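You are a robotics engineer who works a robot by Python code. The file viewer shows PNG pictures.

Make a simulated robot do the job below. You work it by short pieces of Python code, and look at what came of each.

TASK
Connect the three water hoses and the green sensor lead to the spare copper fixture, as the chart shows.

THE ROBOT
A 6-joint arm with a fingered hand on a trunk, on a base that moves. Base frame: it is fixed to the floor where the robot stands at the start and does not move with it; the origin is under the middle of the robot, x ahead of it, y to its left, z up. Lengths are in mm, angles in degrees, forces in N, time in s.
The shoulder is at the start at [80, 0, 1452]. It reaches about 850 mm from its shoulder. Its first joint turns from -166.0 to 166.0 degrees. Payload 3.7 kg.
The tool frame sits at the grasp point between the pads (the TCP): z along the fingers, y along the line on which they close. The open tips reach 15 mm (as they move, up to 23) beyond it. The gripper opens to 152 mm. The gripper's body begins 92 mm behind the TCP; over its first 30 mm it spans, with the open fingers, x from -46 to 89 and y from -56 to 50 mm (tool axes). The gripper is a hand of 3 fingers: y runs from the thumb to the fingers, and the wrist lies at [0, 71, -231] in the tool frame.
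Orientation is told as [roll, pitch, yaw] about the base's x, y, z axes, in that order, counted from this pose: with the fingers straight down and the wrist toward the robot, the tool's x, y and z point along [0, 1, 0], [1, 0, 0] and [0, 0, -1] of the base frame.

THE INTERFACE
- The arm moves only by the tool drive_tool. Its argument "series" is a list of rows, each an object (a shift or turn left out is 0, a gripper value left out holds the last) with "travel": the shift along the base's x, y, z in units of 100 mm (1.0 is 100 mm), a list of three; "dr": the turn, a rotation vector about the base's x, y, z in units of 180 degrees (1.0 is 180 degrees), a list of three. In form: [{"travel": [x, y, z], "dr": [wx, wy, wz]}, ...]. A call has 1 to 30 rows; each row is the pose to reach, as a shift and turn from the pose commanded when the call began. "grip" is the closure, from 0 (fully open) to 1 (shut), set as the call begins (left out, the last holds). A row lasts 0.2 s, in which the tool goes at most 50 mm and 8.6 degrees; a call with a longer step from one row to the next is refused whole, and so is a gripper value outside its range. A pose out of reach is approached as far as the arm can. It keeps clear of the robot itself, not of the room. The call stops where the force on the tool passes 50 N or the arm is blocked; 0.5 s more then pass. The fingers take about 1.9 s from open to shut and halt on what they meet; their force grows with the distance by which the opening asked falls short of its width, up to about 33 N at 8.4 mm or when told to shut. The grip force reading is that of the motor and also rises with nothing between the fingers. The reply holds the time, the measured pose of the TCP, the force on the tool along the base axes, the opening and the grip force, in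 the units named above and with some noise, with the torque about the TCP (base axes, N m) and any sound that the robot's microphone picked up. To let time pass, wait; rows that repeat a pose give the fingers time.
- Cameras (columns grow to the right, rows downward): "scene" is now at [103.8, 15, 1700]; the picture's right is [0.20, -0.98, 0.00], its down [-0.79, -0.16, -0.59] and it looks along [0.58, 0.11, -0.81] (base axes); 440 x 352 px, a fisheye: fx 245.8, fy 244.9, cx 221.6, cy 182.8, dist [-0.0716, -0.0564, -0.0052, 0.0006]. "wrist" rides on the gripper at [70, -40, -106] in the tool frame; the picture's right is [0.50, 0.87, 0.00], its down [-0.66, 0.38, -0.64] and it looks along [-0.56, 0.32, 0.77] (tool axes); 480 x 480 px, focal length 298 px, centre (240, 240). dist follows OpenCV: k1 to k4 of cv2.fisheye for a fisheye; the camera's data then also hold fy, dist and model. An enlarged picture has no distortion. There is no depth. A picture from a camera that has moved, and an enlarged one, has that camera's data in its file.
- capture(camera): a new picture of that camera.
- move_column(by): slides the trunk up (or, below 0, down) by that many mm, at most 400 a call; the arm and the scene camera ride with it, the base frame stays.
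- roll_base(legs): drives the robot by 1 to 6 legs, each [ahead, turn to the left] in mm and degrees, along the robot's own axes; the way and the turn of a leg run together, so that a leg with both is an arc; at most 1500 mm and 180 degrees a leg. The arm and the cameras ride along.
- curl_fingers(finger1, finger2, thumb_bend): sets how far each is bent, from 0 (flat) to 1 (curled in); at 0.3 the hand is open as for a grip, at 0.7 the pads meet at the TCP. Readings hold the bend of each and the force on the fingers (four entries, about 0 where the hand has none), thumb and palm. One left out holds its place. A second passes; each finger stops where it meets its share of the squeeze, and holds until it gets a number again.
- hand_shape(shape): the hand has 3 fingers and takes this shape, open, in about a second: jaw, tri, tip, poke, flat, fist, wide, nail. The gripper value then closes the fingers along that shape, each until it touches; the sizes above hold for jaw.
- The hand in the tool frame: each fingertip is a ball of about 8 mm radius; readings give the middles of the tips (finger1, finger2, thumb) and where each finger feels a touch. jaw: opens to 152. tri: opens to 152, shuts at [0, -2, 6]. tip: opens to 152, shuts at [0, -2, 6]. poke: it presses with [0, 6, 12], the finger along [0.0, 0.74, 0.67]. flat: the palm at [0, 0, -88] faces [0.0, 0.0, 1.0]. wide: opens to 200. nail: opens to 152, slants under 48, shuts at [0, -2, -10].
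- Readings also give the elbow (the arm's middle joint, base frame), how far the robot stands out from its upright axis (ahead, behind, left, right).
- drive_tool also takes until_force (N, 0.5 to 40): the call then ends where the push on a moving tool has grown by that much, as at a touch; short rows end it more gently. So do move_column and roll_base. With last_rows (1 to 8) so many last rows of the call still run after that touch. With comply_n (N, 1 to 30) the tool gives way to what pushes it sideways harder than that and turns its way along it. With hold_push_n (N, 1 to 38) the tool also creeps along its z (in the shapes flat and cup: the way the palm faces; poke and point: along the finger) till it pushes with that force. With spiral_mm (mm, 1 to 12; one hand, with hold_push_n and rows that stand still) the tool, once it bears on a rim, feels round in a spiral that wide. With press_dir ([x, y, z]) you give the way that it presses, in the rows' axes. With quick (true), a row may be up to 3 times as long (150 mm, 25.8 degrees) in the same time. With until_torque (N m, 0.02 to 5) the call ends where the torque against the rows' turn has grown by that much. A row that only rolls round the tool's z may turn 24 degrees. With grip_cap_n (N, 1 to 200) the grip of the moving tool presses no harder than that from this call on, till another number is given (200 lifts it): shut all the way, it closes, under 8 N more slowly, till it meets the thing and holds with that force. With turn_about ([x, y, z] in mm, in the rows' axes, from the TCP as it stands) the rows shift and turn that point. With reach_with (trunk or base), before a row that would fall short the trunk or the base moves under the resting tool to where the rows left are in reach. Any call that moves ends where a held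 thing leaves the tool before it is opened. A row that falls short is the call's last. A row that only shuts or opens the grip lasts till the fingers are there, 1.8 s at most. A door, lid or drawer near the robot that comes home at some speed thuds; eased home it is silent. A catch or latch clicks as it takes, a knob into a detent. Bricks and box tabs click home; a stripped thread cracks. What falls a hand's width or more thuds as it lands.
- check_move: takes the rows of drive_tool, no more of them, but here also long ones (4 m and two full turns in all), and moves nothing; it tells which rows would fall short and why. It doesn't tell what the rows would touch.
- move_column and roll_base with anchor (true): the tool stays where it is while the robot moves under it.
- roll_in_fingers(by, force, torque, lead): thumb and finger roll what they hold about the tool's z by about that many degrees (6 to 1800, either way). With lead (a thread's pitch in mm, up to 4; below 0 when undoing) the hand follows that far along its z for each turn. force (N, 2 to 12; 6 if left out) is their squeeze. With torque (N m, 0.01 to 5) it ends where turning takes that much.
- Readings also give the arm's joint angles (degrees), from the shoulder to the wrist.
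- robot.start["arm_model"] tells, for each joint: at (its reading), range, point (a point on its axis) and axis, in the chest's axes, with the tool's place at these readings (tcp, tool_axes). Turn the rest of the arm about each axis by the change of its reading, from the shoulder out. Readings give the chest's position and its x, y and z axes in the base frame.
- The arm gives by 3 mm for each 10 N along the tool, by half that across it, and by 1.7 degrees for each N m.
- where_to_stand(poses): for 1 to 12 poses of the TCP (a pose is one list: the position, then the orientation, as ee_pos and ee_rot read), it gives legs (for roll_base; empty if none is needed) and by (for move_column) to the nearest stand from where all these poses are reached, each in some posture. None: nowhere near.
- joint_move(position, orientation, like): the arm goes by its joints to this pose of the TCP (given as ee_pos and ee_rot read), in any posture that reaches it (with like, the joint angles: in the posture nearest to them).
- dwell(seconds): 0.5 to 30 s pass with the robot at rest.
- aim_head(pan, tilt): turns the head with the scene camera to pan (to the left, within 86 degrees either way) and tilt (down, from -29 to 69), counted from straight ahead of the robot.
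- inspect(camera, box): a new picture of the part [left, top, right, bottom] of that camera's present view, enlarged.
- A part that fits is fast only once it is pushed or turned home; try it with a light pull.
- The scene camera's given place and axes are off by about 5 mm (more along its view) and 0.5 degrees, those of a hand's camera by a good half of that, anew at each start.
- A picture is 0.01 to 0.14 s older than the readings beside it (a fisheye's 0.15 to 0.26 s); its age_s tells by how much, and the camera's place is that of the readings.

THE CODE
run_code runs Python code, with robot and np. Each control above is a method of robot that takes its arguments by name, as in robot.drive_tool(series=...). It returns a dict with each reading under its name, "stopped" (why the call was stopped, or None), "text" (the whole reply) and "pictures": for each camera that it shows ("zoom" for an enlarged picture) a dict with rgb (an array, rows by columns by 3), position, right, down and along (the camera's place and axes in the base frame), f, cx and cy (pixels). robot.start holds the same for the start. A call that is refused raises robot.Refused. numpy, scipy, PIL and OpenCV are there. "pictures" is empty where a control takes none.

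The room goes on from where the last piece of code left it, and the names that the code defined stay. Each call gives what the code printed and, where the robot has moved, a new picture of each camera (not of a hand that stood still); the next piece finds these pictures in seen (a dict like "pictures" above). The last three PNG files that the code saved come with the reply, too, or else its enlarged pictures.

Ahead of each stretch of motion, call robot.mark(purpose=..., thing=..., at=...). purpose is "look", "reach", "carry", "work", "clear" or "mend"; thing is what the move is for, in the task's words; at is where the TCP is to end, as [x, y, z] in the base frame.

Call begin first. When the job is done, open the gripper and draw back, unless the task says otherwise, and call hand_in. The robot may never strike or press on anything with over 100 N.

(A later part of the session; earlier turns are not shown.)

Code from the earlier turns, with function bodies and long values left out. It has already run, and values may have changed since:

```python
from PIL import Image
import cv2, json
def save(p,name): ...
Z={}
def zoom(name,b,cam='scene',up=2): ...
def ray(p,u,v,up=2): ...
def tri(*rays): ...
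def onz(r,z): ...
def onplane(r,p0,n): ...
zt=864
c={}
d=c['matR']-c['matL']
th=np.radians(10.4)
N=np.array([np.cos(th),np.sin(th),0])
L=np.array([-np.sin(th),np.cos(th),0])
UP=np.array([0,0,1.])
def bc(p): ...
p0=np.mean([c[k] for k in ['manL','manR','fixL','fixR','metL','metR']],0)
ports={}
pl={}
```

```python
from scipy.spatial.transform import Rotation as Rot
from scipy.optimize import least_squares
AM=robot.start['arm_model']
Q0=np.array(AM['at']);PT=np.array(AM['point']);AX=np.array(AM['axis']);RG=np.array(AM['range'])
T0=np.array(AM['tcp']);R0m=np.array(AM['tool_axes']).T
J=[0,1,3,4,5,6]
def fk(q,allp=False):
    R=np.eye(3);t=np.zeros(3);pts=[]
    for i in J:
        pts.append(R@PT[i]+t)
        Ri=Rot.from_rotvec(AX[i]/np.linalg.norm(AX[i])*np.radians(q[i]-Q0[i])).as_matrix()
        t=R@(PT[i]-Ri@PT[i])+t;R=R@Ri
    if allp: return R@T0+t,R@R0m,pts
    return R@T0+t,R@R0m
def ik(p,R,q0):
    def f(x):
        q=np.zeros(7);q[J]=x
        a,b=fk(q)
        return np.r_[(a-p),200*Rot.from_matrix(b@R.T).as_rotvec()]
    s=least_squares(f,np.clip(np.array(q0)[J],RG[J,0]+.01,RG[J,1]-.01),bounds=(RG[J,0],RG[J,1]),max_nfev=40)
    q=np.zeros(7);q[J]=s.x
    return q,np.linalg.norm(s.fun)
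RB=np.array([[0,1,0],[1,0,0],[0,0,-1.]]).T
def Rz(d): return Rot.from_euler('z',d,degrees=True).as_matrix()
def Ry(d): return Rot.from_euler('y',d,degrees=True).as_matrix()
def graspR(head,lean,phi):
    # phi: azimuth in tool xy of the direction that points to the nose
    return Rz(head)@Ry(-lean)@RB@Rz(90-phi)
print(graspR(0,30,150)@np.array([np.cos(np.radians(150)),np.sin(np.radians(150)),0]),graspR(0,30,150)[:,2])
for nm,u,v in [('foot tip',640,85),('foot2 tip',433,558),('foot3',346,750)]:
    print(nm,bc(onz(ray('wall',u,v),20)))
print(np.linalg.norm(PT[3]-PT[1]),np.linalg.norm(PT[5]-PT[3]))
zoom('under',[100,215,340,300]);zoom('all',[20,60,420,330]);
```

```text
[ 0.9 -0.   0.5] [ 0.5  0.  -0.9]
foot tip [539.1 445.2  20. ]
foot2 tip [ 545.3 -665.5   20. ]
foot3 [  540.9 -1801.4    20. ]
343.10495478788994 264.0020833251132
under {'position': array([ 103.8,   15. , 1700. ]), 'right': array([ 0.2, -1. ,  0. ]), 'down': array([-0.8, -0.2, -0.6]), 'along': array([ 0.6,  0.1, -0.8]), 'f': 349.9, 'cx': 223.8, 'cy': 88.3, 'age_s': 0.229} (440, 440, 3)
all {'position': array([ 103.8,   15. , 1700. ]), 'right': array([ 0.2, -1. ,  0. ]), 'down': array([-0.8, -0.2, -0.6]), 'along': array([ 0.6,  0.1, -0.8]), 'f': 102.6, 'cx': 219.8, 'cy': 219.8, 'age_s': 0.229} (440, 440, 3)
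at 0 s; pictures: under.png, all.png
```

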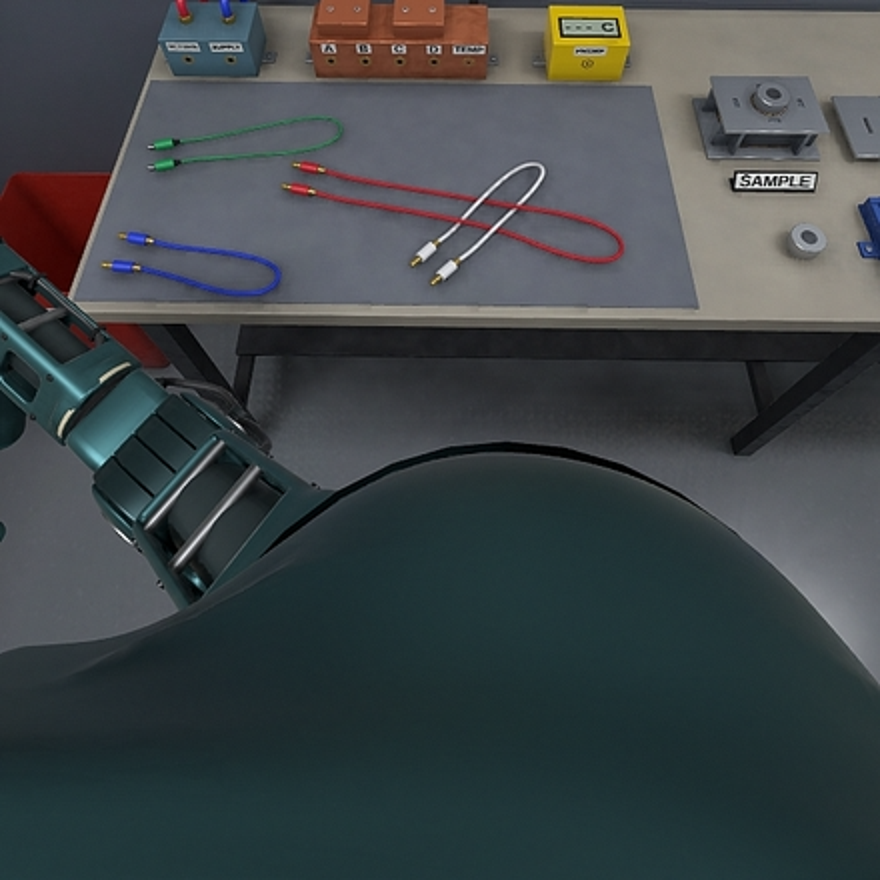

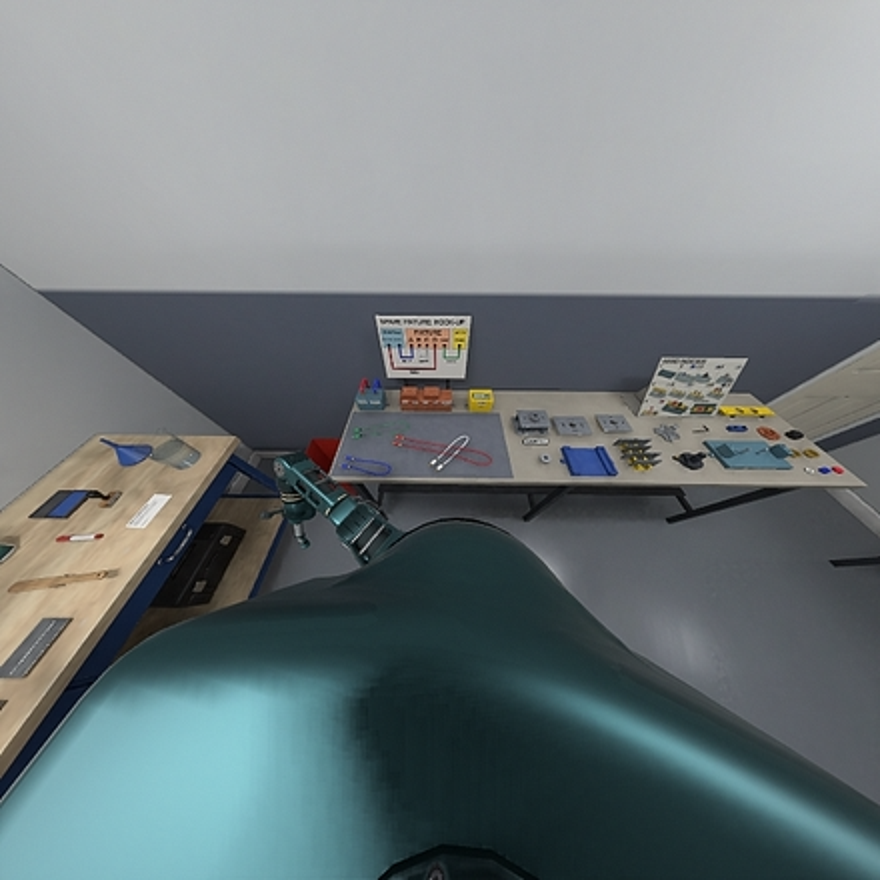

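```python
import time
TH=10.4
def fb(n,l,z): return N*n+L*l+UP*z
def ikall(p,R):
    # analytic-ish: wrist centre then wrist angles
    W=p+R@(R0m.T@(PT[5]-T0))
    sols=[]
    d=W-PT[1]
    az=np.degrees(np.arctan2(d[1],d[0]));rr=np.hypot(d[0],d[1])
    u0=PT[3]-PT[1];f0=PT[5]-PT[3]
    l1=np.linalg.norm(u0);l2=np.linalg.norm(f0)
    e0=np.degrees(np.arctan2(u0[2],np.hypot(*u0[:2])));ef0=np.degrees(np.arctan2(f0[2],np.hypot(*f0[:2])))
    D=np.hypot(rr,d[2])
    if D>l1+l2-1: return []
    a1=np.degrees(np.arccos(np.clip((l1*l1+D*D-l2*l2)/(2*l1*D),-1,1)));a2=np.degrees(np.arccos(np.clip((l2*l2+D*D-l1*l1)/(2*l2*D),-1,1)))
    el=np.degrees(np.arctan2(d[2],rr))
    q=np.zeros(7);q[0]=Q0[0]-(az-np.degrees(np.arctan2(u0[1],u0[0])));q[1]=Q0[1]+(el-a1-e0);q[3]=Q0[3]+(a1+a2-(ef0-e0))
    Ra=np.eye(3)
    for i in [0,1,3]: Ra=Ra@Rot.from_rotvec(AX[i]*np.radians(q[i]-Q0[i])).as_matrix()
    M=Ra.T@R@R0m.T
    a,b,c=AX[4],AX[5],AX[6]
    c2=M@c
    ang=np.degrees(np.arccos(np.clip(a@c2,-1,1)))
    def sang(u,v,ax):
        u=u-ax*(u@ax);v=v-ax*(v@ax);return np.degrees(np.arctan2(np.cross(u,v)@ax,u@v))
    for s in (-1,1):
        qq=q.copy();qq[5]=s*ang
        Rb=Rot.from_rotvec(b*np.radians(qq[5]-Q0[5])).as_matrix()
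        d5=sang(Rb@c,c2,a);Ra5=Rot.from_rotvec(a*np.radians(d5)).as_matrix()
        Mc=Rb.T@Ra5.T@M
        d7=sang(b,Mc@b,c)
        qq[4]=(Q0[4]+d5+180)%360-180;qq[6]=(Q0[6]+d7+180)%360-180
        sols.append(qq)
    return sols
def margin(q): return np.min(np.minimum(q-RG[:,0],RG[:,1]-q)[J])
print(ikall(T0,R0m))
plug={k:(bc((P[1]+P[2])/2),np.degrees(np.arctan2(*(P[0]-P[3])[1::-1]))-TH) for k,P in pl.items()}
dest=dict(g1='PROBE',g2='TEMP',r1='D',r2='RET',b1='A',b2='SUP',w1='C',w2='B')
ch=np.array([220,80,1300.])
for phi,lean in [(150,40),(270,40),(30,40),(90,15),(330,15),(210,15)]:
    print('phi',phi,'lean',lean)
    for k in ['g1','r2','b2','w2']:
        p,h=plug[k];pp=bc(ports[dest[k]])-[15,0,0]
        s1=ikall(p-ch,graspR(h,lean,phi));s2=ikall(pp-ch,graspR(0,lean,phi))
        print('  ',k,[q[J].round().astype(int).tolist() for q in s1 if margin(q)>0],'->',[q[J].round().astype(int).tolist() for q in s2 if margin(q)>0])
```

```text
[array([ -65. ,   36.8,    0. ,   64.8,   39.9, -114.9,   78. ]), array([ -65. ,   36.8,    0. ,   64.8, -140.1,  114.9, -102. ])]
phi 150 lean 40
   g1 [[-27, 34, 71, 6, -69, -124]] -> [[26, 45, 56, -24, -73, -73]]
   r2 [[-6, 4, 119, 4, -85, -120]] -> []
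   b2 [[-53, 4, 118, -20, -90, -86]] -> []
   w2 [] -> [[-14, 37, 72, -38, -100, -43]]
phi 270 lean 40
   g1 [] -> [[37, 36, 59, 67, -40, 111], [37, 36, 59, -113, 40, -69]]
   r2 [[10, 8, 97, 80, -92, 106]] -> [[-41, 45, 42, -78, -41, -97], [-41, 45, 42, 102, 41, 83]]
   b2 [[-33, -2, 110, 65, -58, 119]] -> [[-35, 34, 64, -64, -39, -115], [-35, 34, 64, 116, 39, 65]]
   w2 [] -> [[-9, 18, 90, -18, -29, -163], [-9, 18, 90, 162, 29, 17]]
phi 30 lean 40
   g1 [] -> []
   r2 [] -> [[-31, 52, 42, 23, -64, 74]]
   b2 [] -> [[-24, 43, 60, 25, -75, 72]]
   w2 [] -> [[0, 34, 78, 34, -94, 55]]
phi 90 lean 15
   g1 [] -> []
   r2 [] -> []
   b2 [] -> []
   w2 [[16, 1, 133, -12, -111, -158]] -> []
phi 330 lean 15
   g1 [] -> []
   r2 [] -> []
   b2 [[-40, 20, 98, 53, -110, 94]] -> [[-23, 50, 50, 22, -55, 133]]
   w2 [] -> [[0, 40, 70, 35, -75, 117]]
phi 210 lean 15
   g1 [[-31, 36, 71, 21, -63, 170]] -> [[25, 52, 45, -22, -53, -134], [25, 52, 45, 158, 53, 46]]
   r2 [] -> []
   b2 [[-56, 9, 115, -14, -77, -148]] -> []
   w2 [] -> [[-14, 43, 64, -42, -81, -105]]
at 0 s; pictures: none, as the robot has not moved
```

```python
def show(r,keys=('time','ee_pos','ee_rot','contact_force','moment','bend','finger forces','fingertips','joint angles','stopped')):
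    for k in keys:
        if k in r: print(k,r[k],end=' | ')
    print()
robot.mark(purpose='reach',thing='green sensor lead',at=[668,564,880])
r=robot.curl_fingers(finger1=0.6,finger2=1.0,thumb_bend=0.6)
print(r['text'])
zoom('hand2',[60,225,125,290]);zoom('wall',[0,0,480,480],'wrist');
```

```text
time: 1.3
ee_pos: [218.4, 449.5, 986.3]
ee_rot: [0.0, 0.1, 0.1]
contact_force: [-0.3, -0.3, 0.3]
mean force: [-0.16, 0.02, -0.17]
moment: [-0.02, 0.01, 0.04]
gripper_width: 33.0
grasp_force: 0.1
shape: fingers
bend: [0.6, 0.71, 0.6]
finger forces: [0.1, 0.1, 0.1, 0.0, 0.0, 0.0]
fingertips: [[23.9, 13.8, 6.3], [-6.9, 3.7, 1.1], [-0.2, -28.3, 6.9]]
joint angles: [-65.0, 36.8, 0.0, 64.8, 39.9, -114.9, 78.0]
elbow: [179.5, 211.9, 1202.2]
trunk travel left (down, up): [-812.0, 28.0]
robot x, y, heading: [-1.7, -2.4, 0.1]
stands out: [346.0, 268.0, 545.0, 304.0]
chest position: [-0.9, 0.8, 1451.7]
chest axes: [[1.0, 0.0, 0.0], [0.0, 1.0, -0.0002], [0.0, 0.0002, 1.0]]
head pan, tilt: [11.3, 54.0]
hand2 {'position': array([ 103.8,   15. , 1700. ]), 'right': array([ 0.2, -1. ,  0. ]), 'down': array([-0.8, -0.2, -0.6]), 'along': array([ 0.6,  0.1, -0.8]), 'f': 799.1, 'cx': 780.6, 'cy': -114.6, 'age_s': 0.234} (440, 440, 3)
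wall {'position': array([ 178.8,  519.3, 1094.3]), 'right': array([0.9, 0.5, 0. ]), 'down': array([ 0.4, -0.7,  0.6]), 'along': array([ 0.3, -0.6, -0.8]), 'f': 297.9, 'cx': 240.0, 'cy': 240.0, 'age_s': 0.027} (480, 480, 3)
at 1 s; pictures: scene, wrist, hand2.png, wall.png
```

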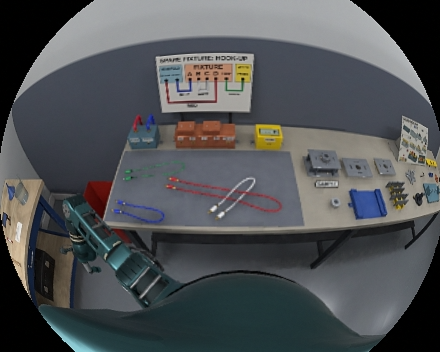

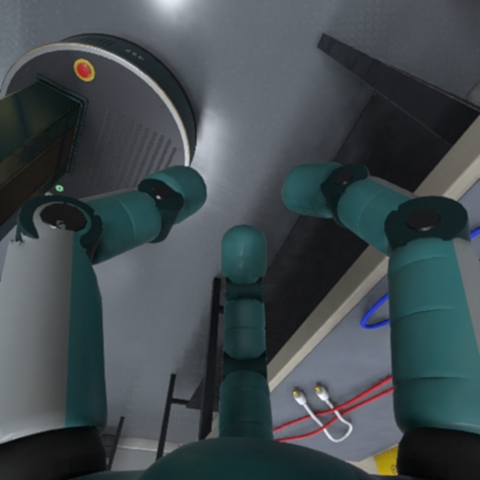

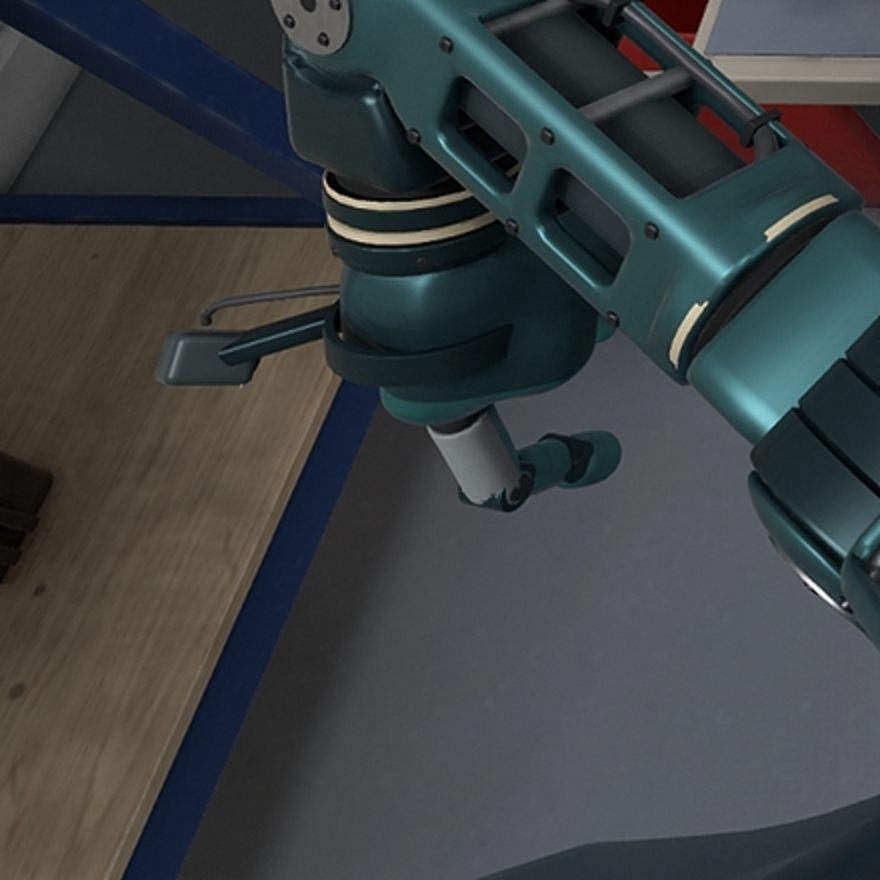

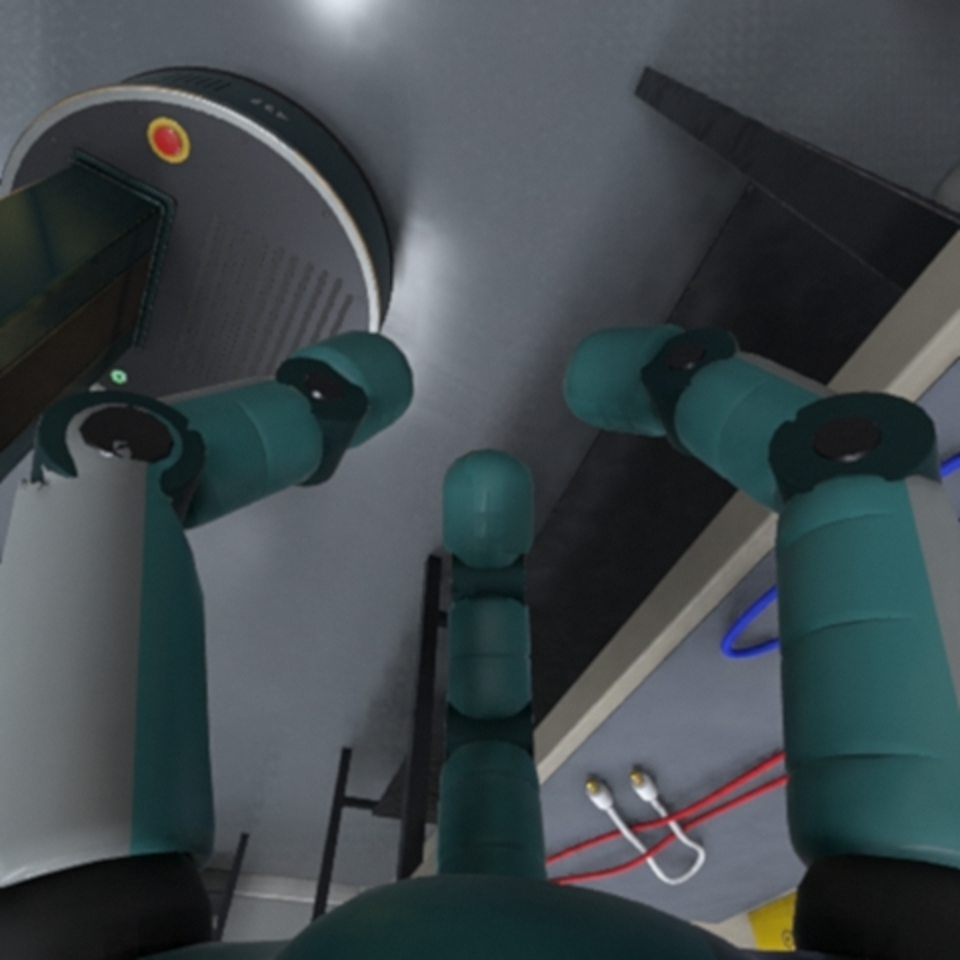

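```python
r=robot.capture(camera='wrist');print(r['text'])
def Rof(r):
    e=r['ee_rot'];return Rot.from_euler('xyz',e,degrees=True).as_matrix()@RB
Rt=Rof(robot.start);Pt=np.array([218.4,449.5,986.3])
def toolray(rr,P=Pt,R=Rt): return R.T@(rr[0]-P),R.T@rr[1]
# joint discs lie ~9 mm to the camera side of each finger's plane
for nm,(u,v),az in [('th_mid',(127,430),270),('th_dist',(318,385),270),('f1_mid',(846,436),30),('f1_dist',(685,353),30)]:
    e=np.array([np.cos(np.radians(az)),np.sin(np.radians(az)),0]);nn=np.array([-e[1],e[0],0])
    o,d=toolray(ray('wall',u,v));sg=np.sign(o@nn)
    x=onplane((o,d),nn*sg*9,nn);print(nm,'r',x@e,'z',x[2])
for nm,(u,v) in [('f2 tip',(488,492)),('f2 dist',(488,585)),('f2 mid',(488,730))]:
    o,d=toolray(ray('wall',u,v));e=np.array([-.866,.5,0]);print(nm,o@e,o[2],d@e,d[2])
```

```text
taken
th_mid r 56.7521863159083 z -45.17261107801796
th_dist r 37.006241283343506 z -17.761036030410025
f1_mid r 58.28279035749327 z -48.03186825606272
f1_dist r 46.65130311394901 z -15.620395186413944
f2 tip -80.33983707750582 -107.93093323135676 0.6585929905900983 0.7523632526342706
f2 dist -80.33983707750582 -107.93093323135676 0.7664271267881928 0.6421810624987986
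f2 mid -80.33983707750582 -107.93093323135676 0.889467309525324 0.4568190750989722
at 1 s; pictures: none, as the robot has not moved
```

```python
LEAN=38
def Rx(d): return Rot.from_euler('x',d,degrees=True).as_matrix()
EU=np.array([np.cos(np.radians(150)),np.sin(np.radians(150)),0]);EV=np.array([-EU[1],EU[0],0])
PIN=-9.8*EU+np.array([0,0,6.])   # pinch point in the tool frame
def best(p,R,ch):
    s=[q for q in ikall(p-R@PIN-ch,R) if q[5]<0]
    return (margin(s[0]),s[0]) if s else (-99,None)
res=[]
for n in [180,210,240,270]:
  for l in [0,40,80,120,160]:
    for z in [1250,1300,1350,1400,1450]:
        ch=np.array([n,l,z]);m={}
        for k,(p,h) in plug.items():
            m[k]=best(p,graspR(h,LEAN,150),ch)[0]
        for k in dest.values():
            pp=bc(ports[k])-[12,0,0]
            rolls=[-20,20] if k in('RET','SUP') else [0]
            m[k]=max(best(pp,Rx(ro)@graspR(0,LEAN,150),ch)[0] for ro in rolls)
        res.append((min(v for k,v in m.items() if k[0]!='w'),n,l,z,{k:int(v) for k,v in m.items()}))
res.sort(key=lambda a:-a[0])
for a in res[:12]: print(a)
# fixture blocks, pipes
for nm,im,u,v,n in [('blk front top','fix',398,433,None),('blk front bottom','fix',398,481,None)]:
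    pass
b=onz(ray('fix',398,481),944);print('block foot',bc(b),'top',bc(onplane(ray('fix',398,433),b,N)))
print('fix back',bc(onz(ray('fix',789,353),944)))
for u,v in [(296,412),(496,413)]:
    b=onz(ray('man',u,v),944);print('nut',bc(b))
print('pipe knee',bc(onplane(ray('man',475,300),b,N)))
```

```text
(np.float64(21.873565804602734), 270, 120, 1400, {'g1': 46, 'g2': 46, 'r1': 40, 'r2': 34, 'b1': 37, 'b2': 34, 'w1': 5, 'w2': 1, 'PROBE': 38, 'TEMP': 35, 'D': 31, 'RET': 34, 'A': 21, 'SUP': 26, 'C': 27, 'B': 24})
(np.float64(17.85504755370924), 240, 120, 1350, {'g1': 45, 'g2': 43, 'r1': 36, 'r2': 30, 'b1': 30, 'b2': 27, 'w1': 0, 'w2': -3, 'PROBE': 37, 'TEMP': 30, 'D': 26, 'RET': 30, 'A': 17, 'SUP': 22, 'C': 22, 'B': 19})
(np.float64(15.310206662837743), 270, 160, 1350, {'g1': 42, 'g2': 39, 'r1': 32, 'r2': 25, 'b1': 23, 'b2': 19, 'w1': -4, 'w2': -8, 'PROBE': 40, 'TEMP': 30, 'D': 25, 'RET': 18, 'A': 15, 'SUP': 15, 'C': 21, 'B': 18})
(np.float64(15.115244275781805), 210, 120, 1300, {'g1': 41, 'g2': 36, 'r1': 27, 'r2': 25, 'b1': 22, 'b2': 21, 'w1': -4, 'w2': -8, 'PROBE': 30, 'TEMP': 26, 'D': 22, 'RET': 23, 'A': 15, 'SUP': 19, 'C': 19, 'B': 16})
(np.float64(13.629889580063391), 270, 120, 1350, {'g1': 44, 'g2': 41, 'r1': 31, 'r2': 25, 'b1': 28, 'b2': 25, 'w1': -3, 'w2': -6, 'PROBE': 47, 'TEMP': 27, 'D': 22, 'RET': 21, 'A': 13, 'SUP': 16, 'C': 19, 'B': 16})
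(np.float64(12.500598300633257), 270, 80, 1350, {'g1': 47, 'g2': 43, 'r1': 31, 'r2': 25, 'b1': 27, 'b2': 26, 'w1': 0, 'w2': -4, 'PROBE': 41, 'TEMP': 24, 'D': 20, 'RET': 27, 'A': 12, 'SUP': 18, 'C': 16, 'B': 14})
(np.float64(11.409789932148996), 240, 160, 1300, {'g1': 35, 'g2': 31, 'r1': 25, 'r2': 22, 'b1': 18, 'b2': 14, 'w1': -9, 'w2': -12, 'PROBE': 35, 'TEMP': 25, 'D': 21, 'RET': 14, 'A': 11, 'SUP': 11, 'C': 17, 'B': 14})
(np.float64(10.28692067121554), 240, 120, 1300, {'g1': 38, 'g2': 33, 'r1': 26, 'r2': 22, 'b1': 20, 'b2': 19, 'w1': -7, 'w2': -11, 'PROBE': 43, 'TEMP': 22, 'D': 18, 'RET': 18, 'A': 10, 'SUP': 13, 'C': 15, 'B': 12})
(np.float64(9.508333017507212), 240, 80, 1300, {'g1': 40, 'g2': 36, 'r1': 26, 'r2': 23, 'b1': 19, 'b2': 19, 'w1': -5, 'w2': -9, 'PROBE': 37, 'TEMP': 19, 'D': 15, 'RET': 26, 'A': 9, 'SUP': 15, 'C': 12, 'B': 10})
(np.float64(9.116888893164358), 210, 160, 1250, {'g1': 30, 'g2': 24, 'r1': 17, 'r2': 14, 'b1': 11, 'b2': 9, 'w1': -12, 'w2': -15, 'PROBE': 21, 'TEMP': 22, 'D': 17, 'RET': 13, 'A': 9, 'SUP': 9, 'C': 14, 'B': 11})
(np.float64(8.244796466568417), 210, 120, 1250, {'g1': 32, 'g2': 27, 'r1': 17, 'r2': 14, 'b1': 11, 'b2': 10, 'w1': -11, 'w2': -15, 'PROBE': 41, 'TEMP': 19, 'D': 15, 'RET': 18, 'A': 8, 'SUP': 11, 'C': 12, 'B': 9})
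(np.float64(6.64517867134397), 270, 160, 1300, {'g1': 32, 'g2': 29, 'r1': 24, 'r2': 17, 'b1': 15, 'b2': 11, 'w1': -12, 'w2': -15, 'PROBE': 44, 'TEMP': 22, 'D': 17, 'RET': 9, 'A': 7, 'SUP': 6, 'C': 14, 'B': 10})
block foot [925.8  93.8 944. ] top [925.8  92.4 967.6]
fix back [1000.3  -54.1  944. ]
nut [955.7 426.4 944. ]
nut [956.2 358.3 944. ]
pipe knee [956.2 352.9 992.3]
at 1 s; pictures: none, as the robot has not moved
```

```python
for z in [800,900,950]:
    print(z,[bc(onz(ray('hand',u,v),z)) for u,v in [(145,45),(168,62),(0,295)]],[bc(onz(ray('all',u,v),z)) for u,v in [(237,437),(120,600),(0,760)]])
print('shelf',[bc(onz(ray('hand',u,v),200)) for u,v in [(380,440),(200,870)]])
print('table edge',bc(onz(ray('wh2',400,685),862)))
tgt=fb(258,120,0);print(tgt,np.degrees(np.arctan2(tgt[1],tgt[0])),np.hypot(*tgt[:2]))
def simlegs(legs,x=-1.7,y=-2.4,h=0.1):
    out=[]
    for a,t in legs:
        for i in range(50):
            h+=t/100;x+=a/50*np.cos(np.radians(h));y+=a/50*np.sin(np.radians(h));h+=t/100
            out.append((x,y,h))
    return np.array(out)
for legs in ([[0,35.3],[288,0],[0,-25]],):
    o=simlegs(legs);print(o[-1])
f=lambda v: simlegs([[v[0],v[1]],[v[2],0],[v[0],10.3-v[1]]])[-1][:2]-tgt[:2]
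s=least_squares(lambda v:np.r_[f(v),v[0]-60],[60,40,170]);print(s.x)
o=simlegs([[s.x[0],s.x[1]],[s.x[2],0],[s.x[0],10.3-s.x[1]]])
for x,y,h in o[::15]: print(bc(np.array([x,y,0])+Rz(h)@np.array([190,545,0])))
```

```text
800 [array([ 765.9, 1126.1,  800. ]), array([ 742.7, 1086.2,  800. ]), array([ 468. , 1085.4,  800. ])] [array([ 762.8, 1118.9,  800. ]), array([  57.9, 1103. ,  800. ]), array([-263.1, 1108.8,  800. ])]
900 [array([ 692.4, 1000.5,  900. ]), array([671.9, 965.1, 900. ]), array([427.6, 964.4, 900. ])] [array([689.7, 994.1, 900. ]), array([ 63.2, 980. , 900. ]), array([-222.2,  985.1,  900. ])]
950 [array([655.7, 937.8, 950. ]), array([636.4, 904.5, 950. ]), array([407.5, 903.8, 950. ])] [array([653.2, 931.8, 950. ]), array([ 65.8, 918.5, 950. ]), array([-201.8,  923.3,  950. ])]
shelf [array([ 497.3, 1104.9,  200. ]), array([   9.7, 1090.6,  200. ])]
table edge [490.2   7.6 862. ]
[232.1 164.6   0. ] 35.34390526342458 284.54173683310506
[233.1 164.4  10.4]
[ 60.   43.1 173.5]
[275.9 504.2   0. ]
[173.5 552.4   0. ]
[ 63.  576.4   0. ]
[-50.1 575.1   0. ]
[-47.9 591.1   0. ]
[ -4.1 619.3   0. ]
[ 39.6 647.5   0. ]
[110.9 676.    0. ]
[225.9 691.4   0. ]
[341.9 687.    0. ]
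at 1 s; pictures: none, as the robot has not moved
```

```python
robot.mark(purpose='reach',thing='green sensor lead',at=[668,564,880])
r=robot.roll_base(legs=[[60,43.1],[173.5,0],[60,-32.8]])
print(r['text'])
r=robot.move_column(by=-60)
print(r['text'])
LAST=r
```

```text
time: 6.6
ee_pos: [361.6, 650.0, 987.8]
ee_rot: [0.0, 0.0, 10.9]
contact_force: [-0.2, -0.5, 1.0]
moment: [0.01, -0.01, -0.06]
gripper_width: 26.8
grasp_force: 0.1
shape: fingers
bend: [0.6, 1.0, 0.62]
finger forces: [0.1, 0.0, 0.0, 0.1, 0.0, 0.0]
fingertips: [[23.9, 13.8, 6.3], [18.5, -11.3, -46.6], [-0.1, -19.2, 1.2]]
joint angles: [-64.9, 36.8, 0.0, 64.9, 39.9, -114.9, 78.0]
elbow: [366.3, 408.5, 1199.9]
trunk travel left (down, up): [-812.0, 28.0]
robot x, y, heading: [232.8, 169.3, 11.1]
stands out: [345.0, 268.0, 545.0, 304.0]
chest position: [230.6, 168.4, 1452.0]
chest axes: [[0.9817, 0.1903, 0.0004], [-0.1903, 0.9817, -0.0004], [-0.0005, 0.0003, 1.0]]
head pan, tilt: [11.3, 54.0]
time: 7.8
ee_pos: [361.5, 651.4, 928.6]
ee_rot: [0.0, 0.0, 10.9]
contact_force: [1.2, 0.3, -0.8]
moment: [-0.01, 0.03, 0.01]
gripper_width: 26.8
grasp_force: 0.0
shape: fingers
bend: [0.6, 1.0, 0.62]
finger forces: [0.0, 0.0, 0.0, 0.0, 0.0, 0.0]
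fingertips: [[23.9, 13.8, 6.3], [18.5, -11.3, -46.6], [-0.1, -19.2, 1.2]]
joint angles: [-64.9, 36.8, 0.0, 64.3, 39.8, -114.4, 77.6]
elbow: [366.1, 407.0, 1143.8]
trunk travel left (down, up): [-752.0, 88.0]
robot x, y, heading: [232.8, 169.3, 11.1]
stands out: [346.0, 268.0, 545.0, 304.0]
chest position: [231.6, 168.3, 1394.4]
chest axes: [[0.9817, 0.1906, 0.0], [-0.1906, 0.9817, -0.0001], [-0.0001, 0.0001, 1.0]]
head pan, tilt: [11.3, 54.0]
at 8 s; pictures: scene, wrist
```

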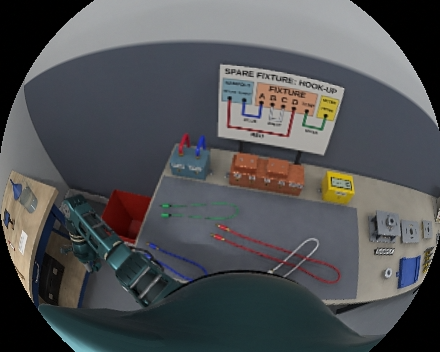

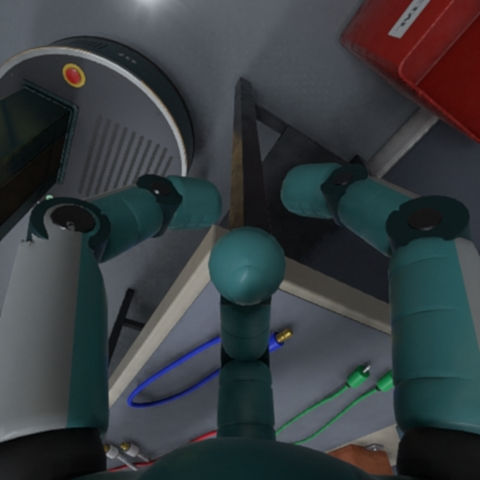

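```python
def proj(p,X,up=2):
    if isinstance(p,str): p=Z[p]
    d=np.atleast_2d(X)-np.array(p['position'])
    z=d@np.array(p['along'])
    u=p['cx']+p['f']*(d@np.array(p['right']))/z;v=p['cy']+p['f']*(d@np.array(p['down']))/z
    return np.c_[(u+.5)*up-.5,(v+.5)*up-.5],z
def zoom(name,b,cam='scene',up=2):
    r=robot.inspect(camera=cam,box=[int(round(x)) for x in b])
    p=r['pictures']['zoom'];Z[name]=p
    im=Image.fromarray(p['rgb']);im=im.resize((im.width*up,im.height*up),Image.BICUBIC);im.save(name+'.png')
    return p
p=zoom('wf',[120,120,360,360],'wrist')
R=Rof(LAST);P=np.array(LAST['ee_pos'])
print('cam in tool',R.T@(p['position']-P),np.round(R.T@p['along']*100,1))
im=np.array(Image.open('wf.png'))
for t in LAST['fingertips']:
    uv,z=proj(p,P+R@np.array(t));cv2.circle(im,tuple(int(x) for x in uv[0]),int(2*p['f']*8/z[0]),(255,255,0),1)
Image.fromarray(im).save('wf.png')
zoom('s2',[155,125,255,225]);zoom('s3',[250,130,360,240]);
```

```text
cam in tool [  69.5  -39.5 -107. ] [-55.7  32.4  76.4]
at 8 s; pictures: wf.png, s2.png, s3.png
```

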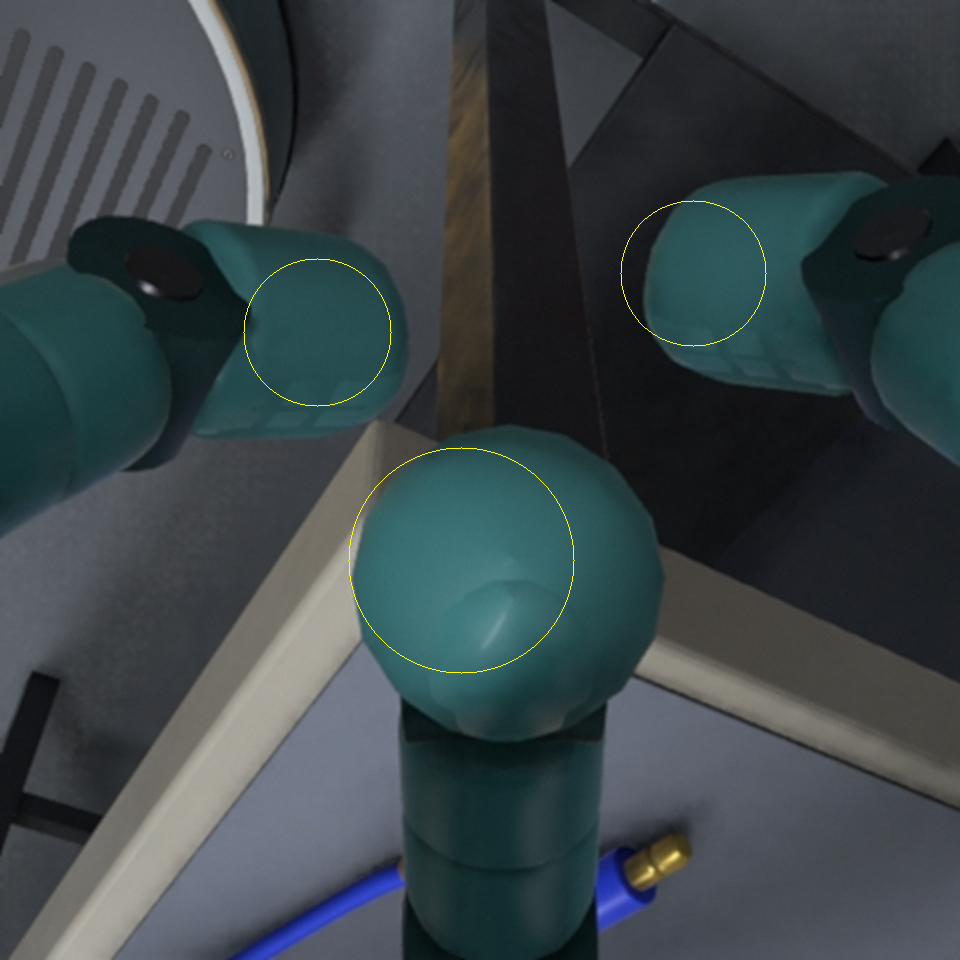

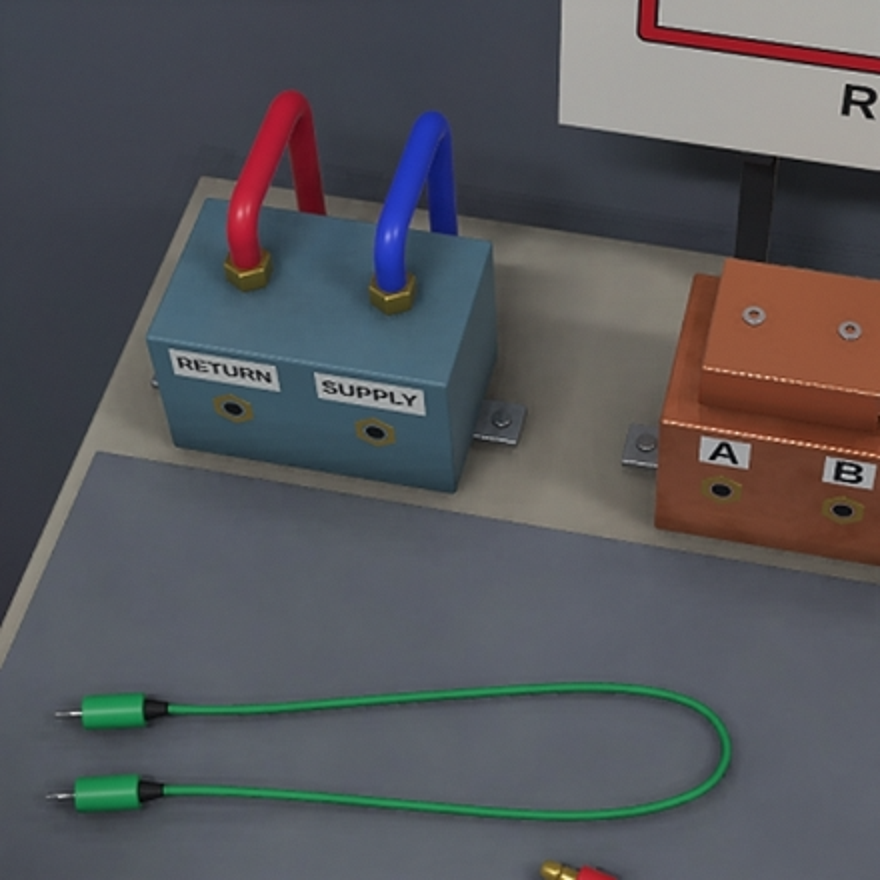

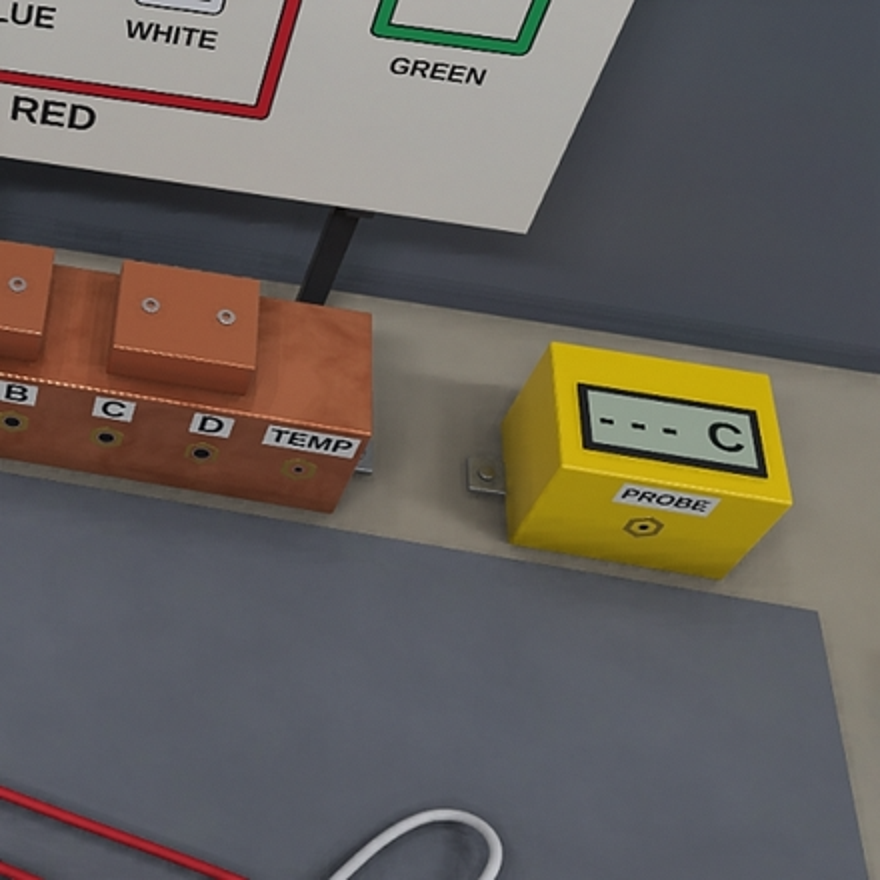

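```python
from scipy.interpolate import CubicSpline, PchipInterpolator
from scipy.spatial.transform import Slerp
for n,a,b in [('RET',('man',307,594),('s2',233,408)),('SUP',('man',506,596),('s2',375,431)),('A',('fix',138,586),('s2',721,490)),('B',('fix',281,587),('s2',843,510)),('C',('fix',425,589),('s3',107,437)),('D',('fix',568,590),('s3',201,453)),('TEMP',('fix',711,592),('s3',298,469)),('PROBE',('met',407,591),('s3',643,527)),('g1',('gr',107,396),('s2',55,715)),('g2',('gr',109,466),('s2',47,797))]:
    x,e=tri(ray(*a),ray(*b));print(n,bc(x),np.round(e,1), bc(onplane(ray(*b),p0,N)) if n[0]!='g' else (bc(onz(ray(*a),874.5)),bc(onz(ray(*b),874.5))))
LEAN=35
def pose(r=None):
    r=r or LAST
    return np.array(r['ee_pos'],float),Rof(r)
def chestT(r=None):
    r=r or LAST
    return np.array(r['chest position'],float),np.array(r['chest axes']).T
def pinch(r=None):
    P,R=pose(r);return P+R@PIN
def plan(wps,v=40,w=7.5,ease=True,start=None):
    """wps: list of (pinch point, R). smooth path; returns list of (TCP,R)"""
    P0,R0=start or pose()
    ps=[P0+R0@PIN]+[np.array(a,float) for a,_ in wps];Rs=[R0]+[b for _,b in wps]
    s=[0]
    for i in range(1,len(ps)):
        s.append(s[-1]+max(np.linalg.norm(ps[i]-ps[i-1])/v,np.degrees(Rot.from_matrix(Rs[i]@Rs[i-1].T).magnitude())/w,1e-3))
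    s=np.array(s);cs=PchipInterpolator(s,np.array(ps));sl=Slerp(s,Rot.from_matrix(Rs))
    ss=np.linspace(0,s[-1],600);pp=cs(ss);rr=sl(ss)
    c=np.r_[0,np.cumsum(np.maximum(np.linalg.norm(np.diff(pp,axis=0),axis=1)/v,np.degrees((rr[1:]*rr[:-1].inv()).magnitude())/w)+1e-9)]
    T=c[-1]
    n=max(1,int(np.ceil(T+(1.5 if ease and T>1 else 0))))
    wts=np.ones(n)
    if ease and n>=3: wts[0]=.5;wts[-1]=.35
    if ease and n>=6: wts[-2]=.7
    cc=np.cumsum(wts)/wts.sum()*T
    out=[]
    for x in np.interp(cc,c,ss):
        R=sl(min(x,s[-1])).as_matrix();out.append((cs(x)-R@PIN,R))
    return out
def rows_of(path,start=None):
    P0,R0=start or pose()
    return [dict(travel=((p-P0)/100).tolist(),dr=(Rot.from_matrix(R@R0.T).as_rotvec()/np.pi).tolist()) for p,R in path]
def joints(path,verbose=True):
    c,C=chestT();qs=[]
    for p,R in path:
        s=[q for q in ikall(C.T@(p-c),C.T@R) if q[5]<0]
        qs.append(s[0] if s else np.full(7,np.nan))
    qs=np.array(qs)
    if verbose: print('rows',len(path),'min margin',np.min([margin(q) for q in qs]).round(1),'max step',np.abs(np.diff(qs,axis=0)).max(0).round() if len(qs)>1 else '', 'end',qs[-1].round())
    return qs
def GR(h,roll=0,lean=None): return Rz(TH+h)@Rx(roll)@graspR(0,LEAN if lean is None else lean,150)
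def hd(h): return Rz(TH+h)@np.array([1.,0,0])
g1=(pl['g1'][1]+pl['g1'][2])/2;hg=plug['g1'][1]
P0,R0=pose()
Rm=Slerp([0,1],Rot.from_matrix([R0,GR(hg)]))
path=plan([(fb(520,545,1000),Rm(0.2).as_matrix()),(fb(660,450,1010),Rm(0.65).as_matrix()),(g1+[0,0,50]-hd(hg)*10,GR(hg))])
qs=joints(path);print(qs.round())
print(robot.check_move(series=rows_of(path))['text'])
```

```text
RET [914.6 425.5 899.4] [0.9 0.9] [911.8 423.  903.7]
SUP [915.3 357.3 898.8] [1. 1.] [911.8 354.9 904.3]
A [911.7 194.8 902.6] [0.9 0.9] [911.8 194.  903.4]
B [911.  139.6 903.7] [1. 1.] [911.8 138.8 903.7]
C [910.1  84.1 904.6] [1.2 1.2] [911.8  83.1 903.7]
D [910.6  29.7 904. ] [0.8 0.8] [911.8  28.9 903.5]
TEMP [910.7 -25.2 904. ] [1. 1.] [911.8 -26.1 903.7]
PROBE [ 911.4 -215.   903. ] [0.6 0.6] [ 911.8 -215.4  903.4]
g1 [756.1 459.9 870.8] [1. 1.] (array([752.8, 458.8, 874.5]), array([754.6, 457.5, 874.5]))
g2 [717.4 448.7 871.3] [0.8 0.8] (array([714.7, 447.7, 874.5]), array([716.2, 446.7, 874.5]))
rows 24 min margin -34.0 max step [ 3.  1.  0.  5.  9.  7. 15.] end [ -26.   24.    0.   84.    3.  -72. -127.]
[[ -65.   37.    0.   67.   39. -118.   76.]
 [ -64.   37.    0.   72.   37. -126.   72.]
 [ -64.   38.    0.   76.   35. -133.   66.]
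 [ -63.   38.    0.   80.   32. -139.   59.]
 [ -62.   38.    0.   82.   27. -143.   49.]
 [ -62.   37.    0.   85.   20. -146.   38.]
 [ -61.   36.    0.   88.   12. -148.   25.]
 [ -59.   34.    0.   91.    4. -149.   10.]
 [ -58.   33.    0.   94.   -5. -149.   -4.]
 [ -56.   31.    0.   97.  -13. -147.  -18.]
 [ -54.   30.    0.   99.  -19. -145.  -31.]
 [ -52.   29.    0.  102.  -23. -141.  -43.]
 [ -50.   28.    0.  104.  -26. -137.  -52.]
 [ -48.   27.    0.  105.  -26. -132.  -61.]
 [ -46.   26.    0.  106.  -26. -127.  -69.]
 [ -43.   25.    0.  106.  -24. -122.  -76.]
 [ -41.   25.    0.  105.  -22. -116.  -82.]
 [ -38.   24.    0.  104.  -19. -109.  -89.]
 [ -36.   23.    0.  102.  -15. -102.  -95.]
 [ -33.   23.    0.   99.  -11.  -95. -102.]
 [ -30.   23.    0.   95.   -7.  -87. -109.]
 [ -28.   23.    0.   90.   -3.  -80. -117.]
 [ -26.   24.    0.   86.    1.  -75. -123.]
 [ -26.   24.    0.   84.    3.  -72. -127.]]
would fall short: row 1, 2, 3, 4, 5, 6, 7, 8, 9, 10, 11, 12, 13, 14, 15, 16, 17, 18, 19, 20, 21, 22, 23, 24 (row 1: joint 5 at its end (1 is at the shoulder); short by 12.0 mm and 3.0 degrees; another posture of the arm reaches the last pose; with reach_with the robot looks for a place from which the rows are in reach)
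fingertips at the last pose, as now bent (base frame): [[652.0, 541.0, 921.0], [689.0, 518.0, 960.0], [690.0, 558.0, 927.0]]
at 8 s; pictures: scene, wrist
```

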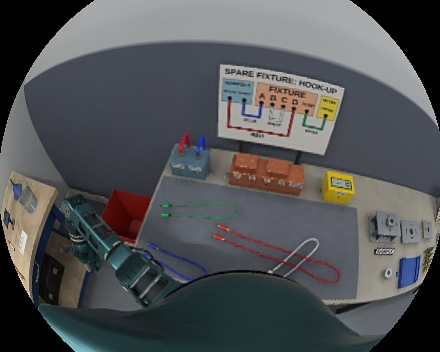

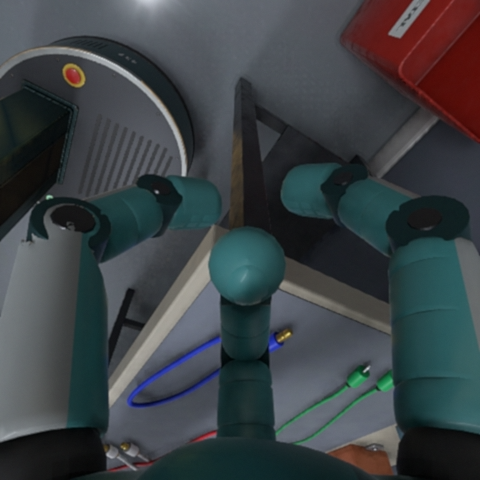

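```python
CAM=np.array([70,-40,-107.])
def jplan(wps,v=42,w=7.8):
    c,C=chestT();P0,R0=pose()
    def q_of(p,R): return [q for q in ikall(C.T@(p-c),C.T@R) if q[5]<0][0]
    Q=[q_of(P0,R0)]+[(q_of(np.array(a[0])-a[1]@PIN,a[1]) if isinstance(a,tuple) else np.array(a,float)) for a in wps]
    Q=np.array(Q);s=np.r_[0,np.cumsum(np.abs(np.diff(Q,axis=0)).max(1))]
    cs=PchipInterpolator(s,Q);ss=np.linspace(0,s[-1],300)
    F=[fk(cs(x)) for x in ss];pp=np.array([f[0] for f in F]);rr=Rot.from_matrix([f[1] for f in F])
    cst=np.r_[0,np.cumsum(np.maximum(np.linalg.norm(np.diff(pp,axis=0),axis=1)/v,np.degrees((rr[1:]*rr[:-1].inv()).magnitude())/w)+1e-9)]
    n=int(np.ceil(cst[-1]+1.5));wts=np.ones(n);wts[0]=.5;wts[-1]=.35;wts[-2]=.7
    out=[]
    for x in np.interp(np.cumsum(wts)/wts.sum()*cst[-1],cst,ss):
        p,R=fk(cs(x));out.append((C@p+c,C@R))
    return out
def report(path,step=2):
    for p,R in path[::step]+[path[-1]]: print(bc(p+R@PIN),'cam',bc(p+R@CAM))
qa=np.array(LAST['joint angles']);qb=qs[-1]
qm=qa+(qb-qa)*0.45;qm[1]+=3
path=jplan([qm,(g1+[0,0,50]-hd(hg)*10,GR(hg))])
joints(path);report(path)
print(robot.check_move(series=rows_of(path))['text'])
```

```text
rows 26 min margin 1.3 max step [2. 1. 0. 1. 2. 2. 8.] end [ -26.   24.    0.   84.    3.  -72. -127.]
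[478.3 592.2 923.6] cam [ 438.9  645.7 1039.3]
[518.3 621.5 932. ] cam [ 463.4  643.3 1051.6]
[556.9 643.3 945.8] cam [ 487.2  633.4 1059. ]
[592.2 656.4 962.7] cam [ 510.8  617.4 1060.8]
[622.9 660.8 980.1] cam [ 535.2  596.2 1057. ]
[648.6 656.9 995.3] cam [ 561.5  571.2 1048.5]
[ 669.7  645.2 1005.5] cam [ 590.4  542.5 1036.3]
[ 686.6  625.5 1007.5] cam [ 621.8  509.7 1021. ]
[ 701.1  598.5 1001. ] cam [ 655.5  473.3 1005.1]
[714.8 564.7 987. ] cam [690.6 433.6 991. ]
[729.  524.4 967.8] cam [725.6 391.7 980.7]
[744.5 477.9 946.1] cam [759.  348.7 975.7]
[758.7 434.  928. ] cam [784.9 312.3 975.9]
[761.7 424.5 924.5] cam [789.9 304.9 976.4]
every row is in reach
fingertips at the last pose, as now bent (base frame): [[652.0, 541.0, 921.0], [689.0, 518.0, 960.0], [690.0, 558.0, 927.0]]
at 8 s; pictures: scene, wrist
```

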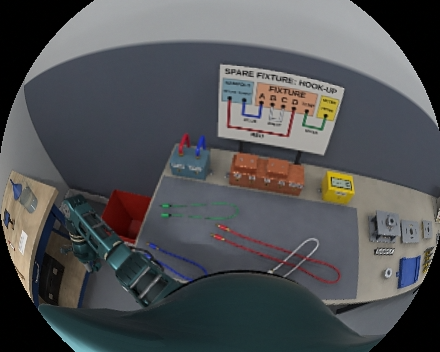

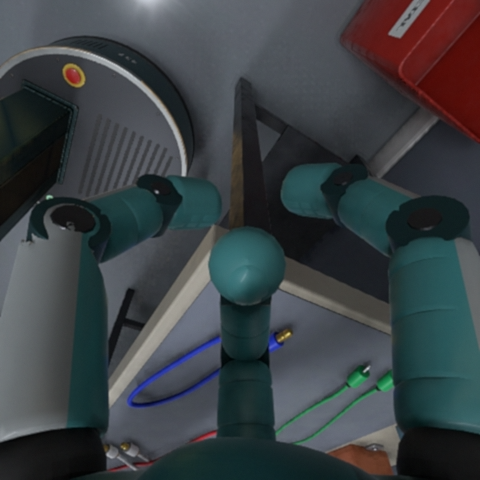

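```python
HIST=[]
def upd(r):
    global LAST
    LAST=r;HIST.append(r);return r
def brief(r):
    P,R=pose(r);a=R@EU;zz=R[:,2]
    print('t',r['time'],'pinch',bc(pinch(r)),'F(nlz)',bc(np.array(r.get('mean force',r['contact_force']))),'M',r['moment'],'ff',r['finger forces'],'bend',r['bend'],'tips',r['fingertips'],'stop',r['stopped'])
    for ln in r['text'].split('\n'):
        if ':' not in ln or ln.split(':')[0] not in ('time','ee_pos','ee_rot','contact_force','mean force','moment','gripper_width','grasp_force','shape','bend','finger forces','fingertips','joint angles','elbow','trunk travel left (down, up)','robot x, y, heading','stands out','chest position','chest axes','head pan, tilt'): print('   >',ln)
def run(path,**kw):
    r=upd(robot.drive_tool(series=rows_of(path),**kw));brief(r);return r
robot.mark(purpose='reach',thing='green sensor lead',at=(g1-GR(hg)@PIN).tolist())
r=run(path)
r=upd(robot.curl_fingers(finger1=0.6,thumb_bend=0.58));brief(r)
zoom('w1',[120,60,360,300],'wrist');zoom('s1',[145,160,245,260]);
```

```text
t 13.4 pinch [761.5 422.5 923.5] F(nlz) [-0.8  0.6 -0.2] M [-0.01, -0.02, -0.02] ff [0.1, 0.1, 0.0, 0.0, 0.1, 0.1] bend [0.6, 1.0, 0.62] tips [[23.9, 13.8, 6.3], [18.5, -11.3, -46.6], [-0.1, -19.2, 1.2]] stop None
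   > joints allow a turn about the tool's z of: [120.0, -30.0]
t 14.3 pinch [762.3 422.6 923.5] F(nlz) [ 0.   0.1 -0.2] M [-0.01, 0.02, -0.01] ff [0.1, 0.0, 0.0, 0.2, 0.0, 0.1] bend [0.6, 1.0, 0.58] tips [[23.9, 13.8, 6.3], [18.5, -11.3, -46.6], [-0.6, -25.8, 0.9]] stop None
at 14 s; pictures: scene, wrist, w1.png, s1.png
```

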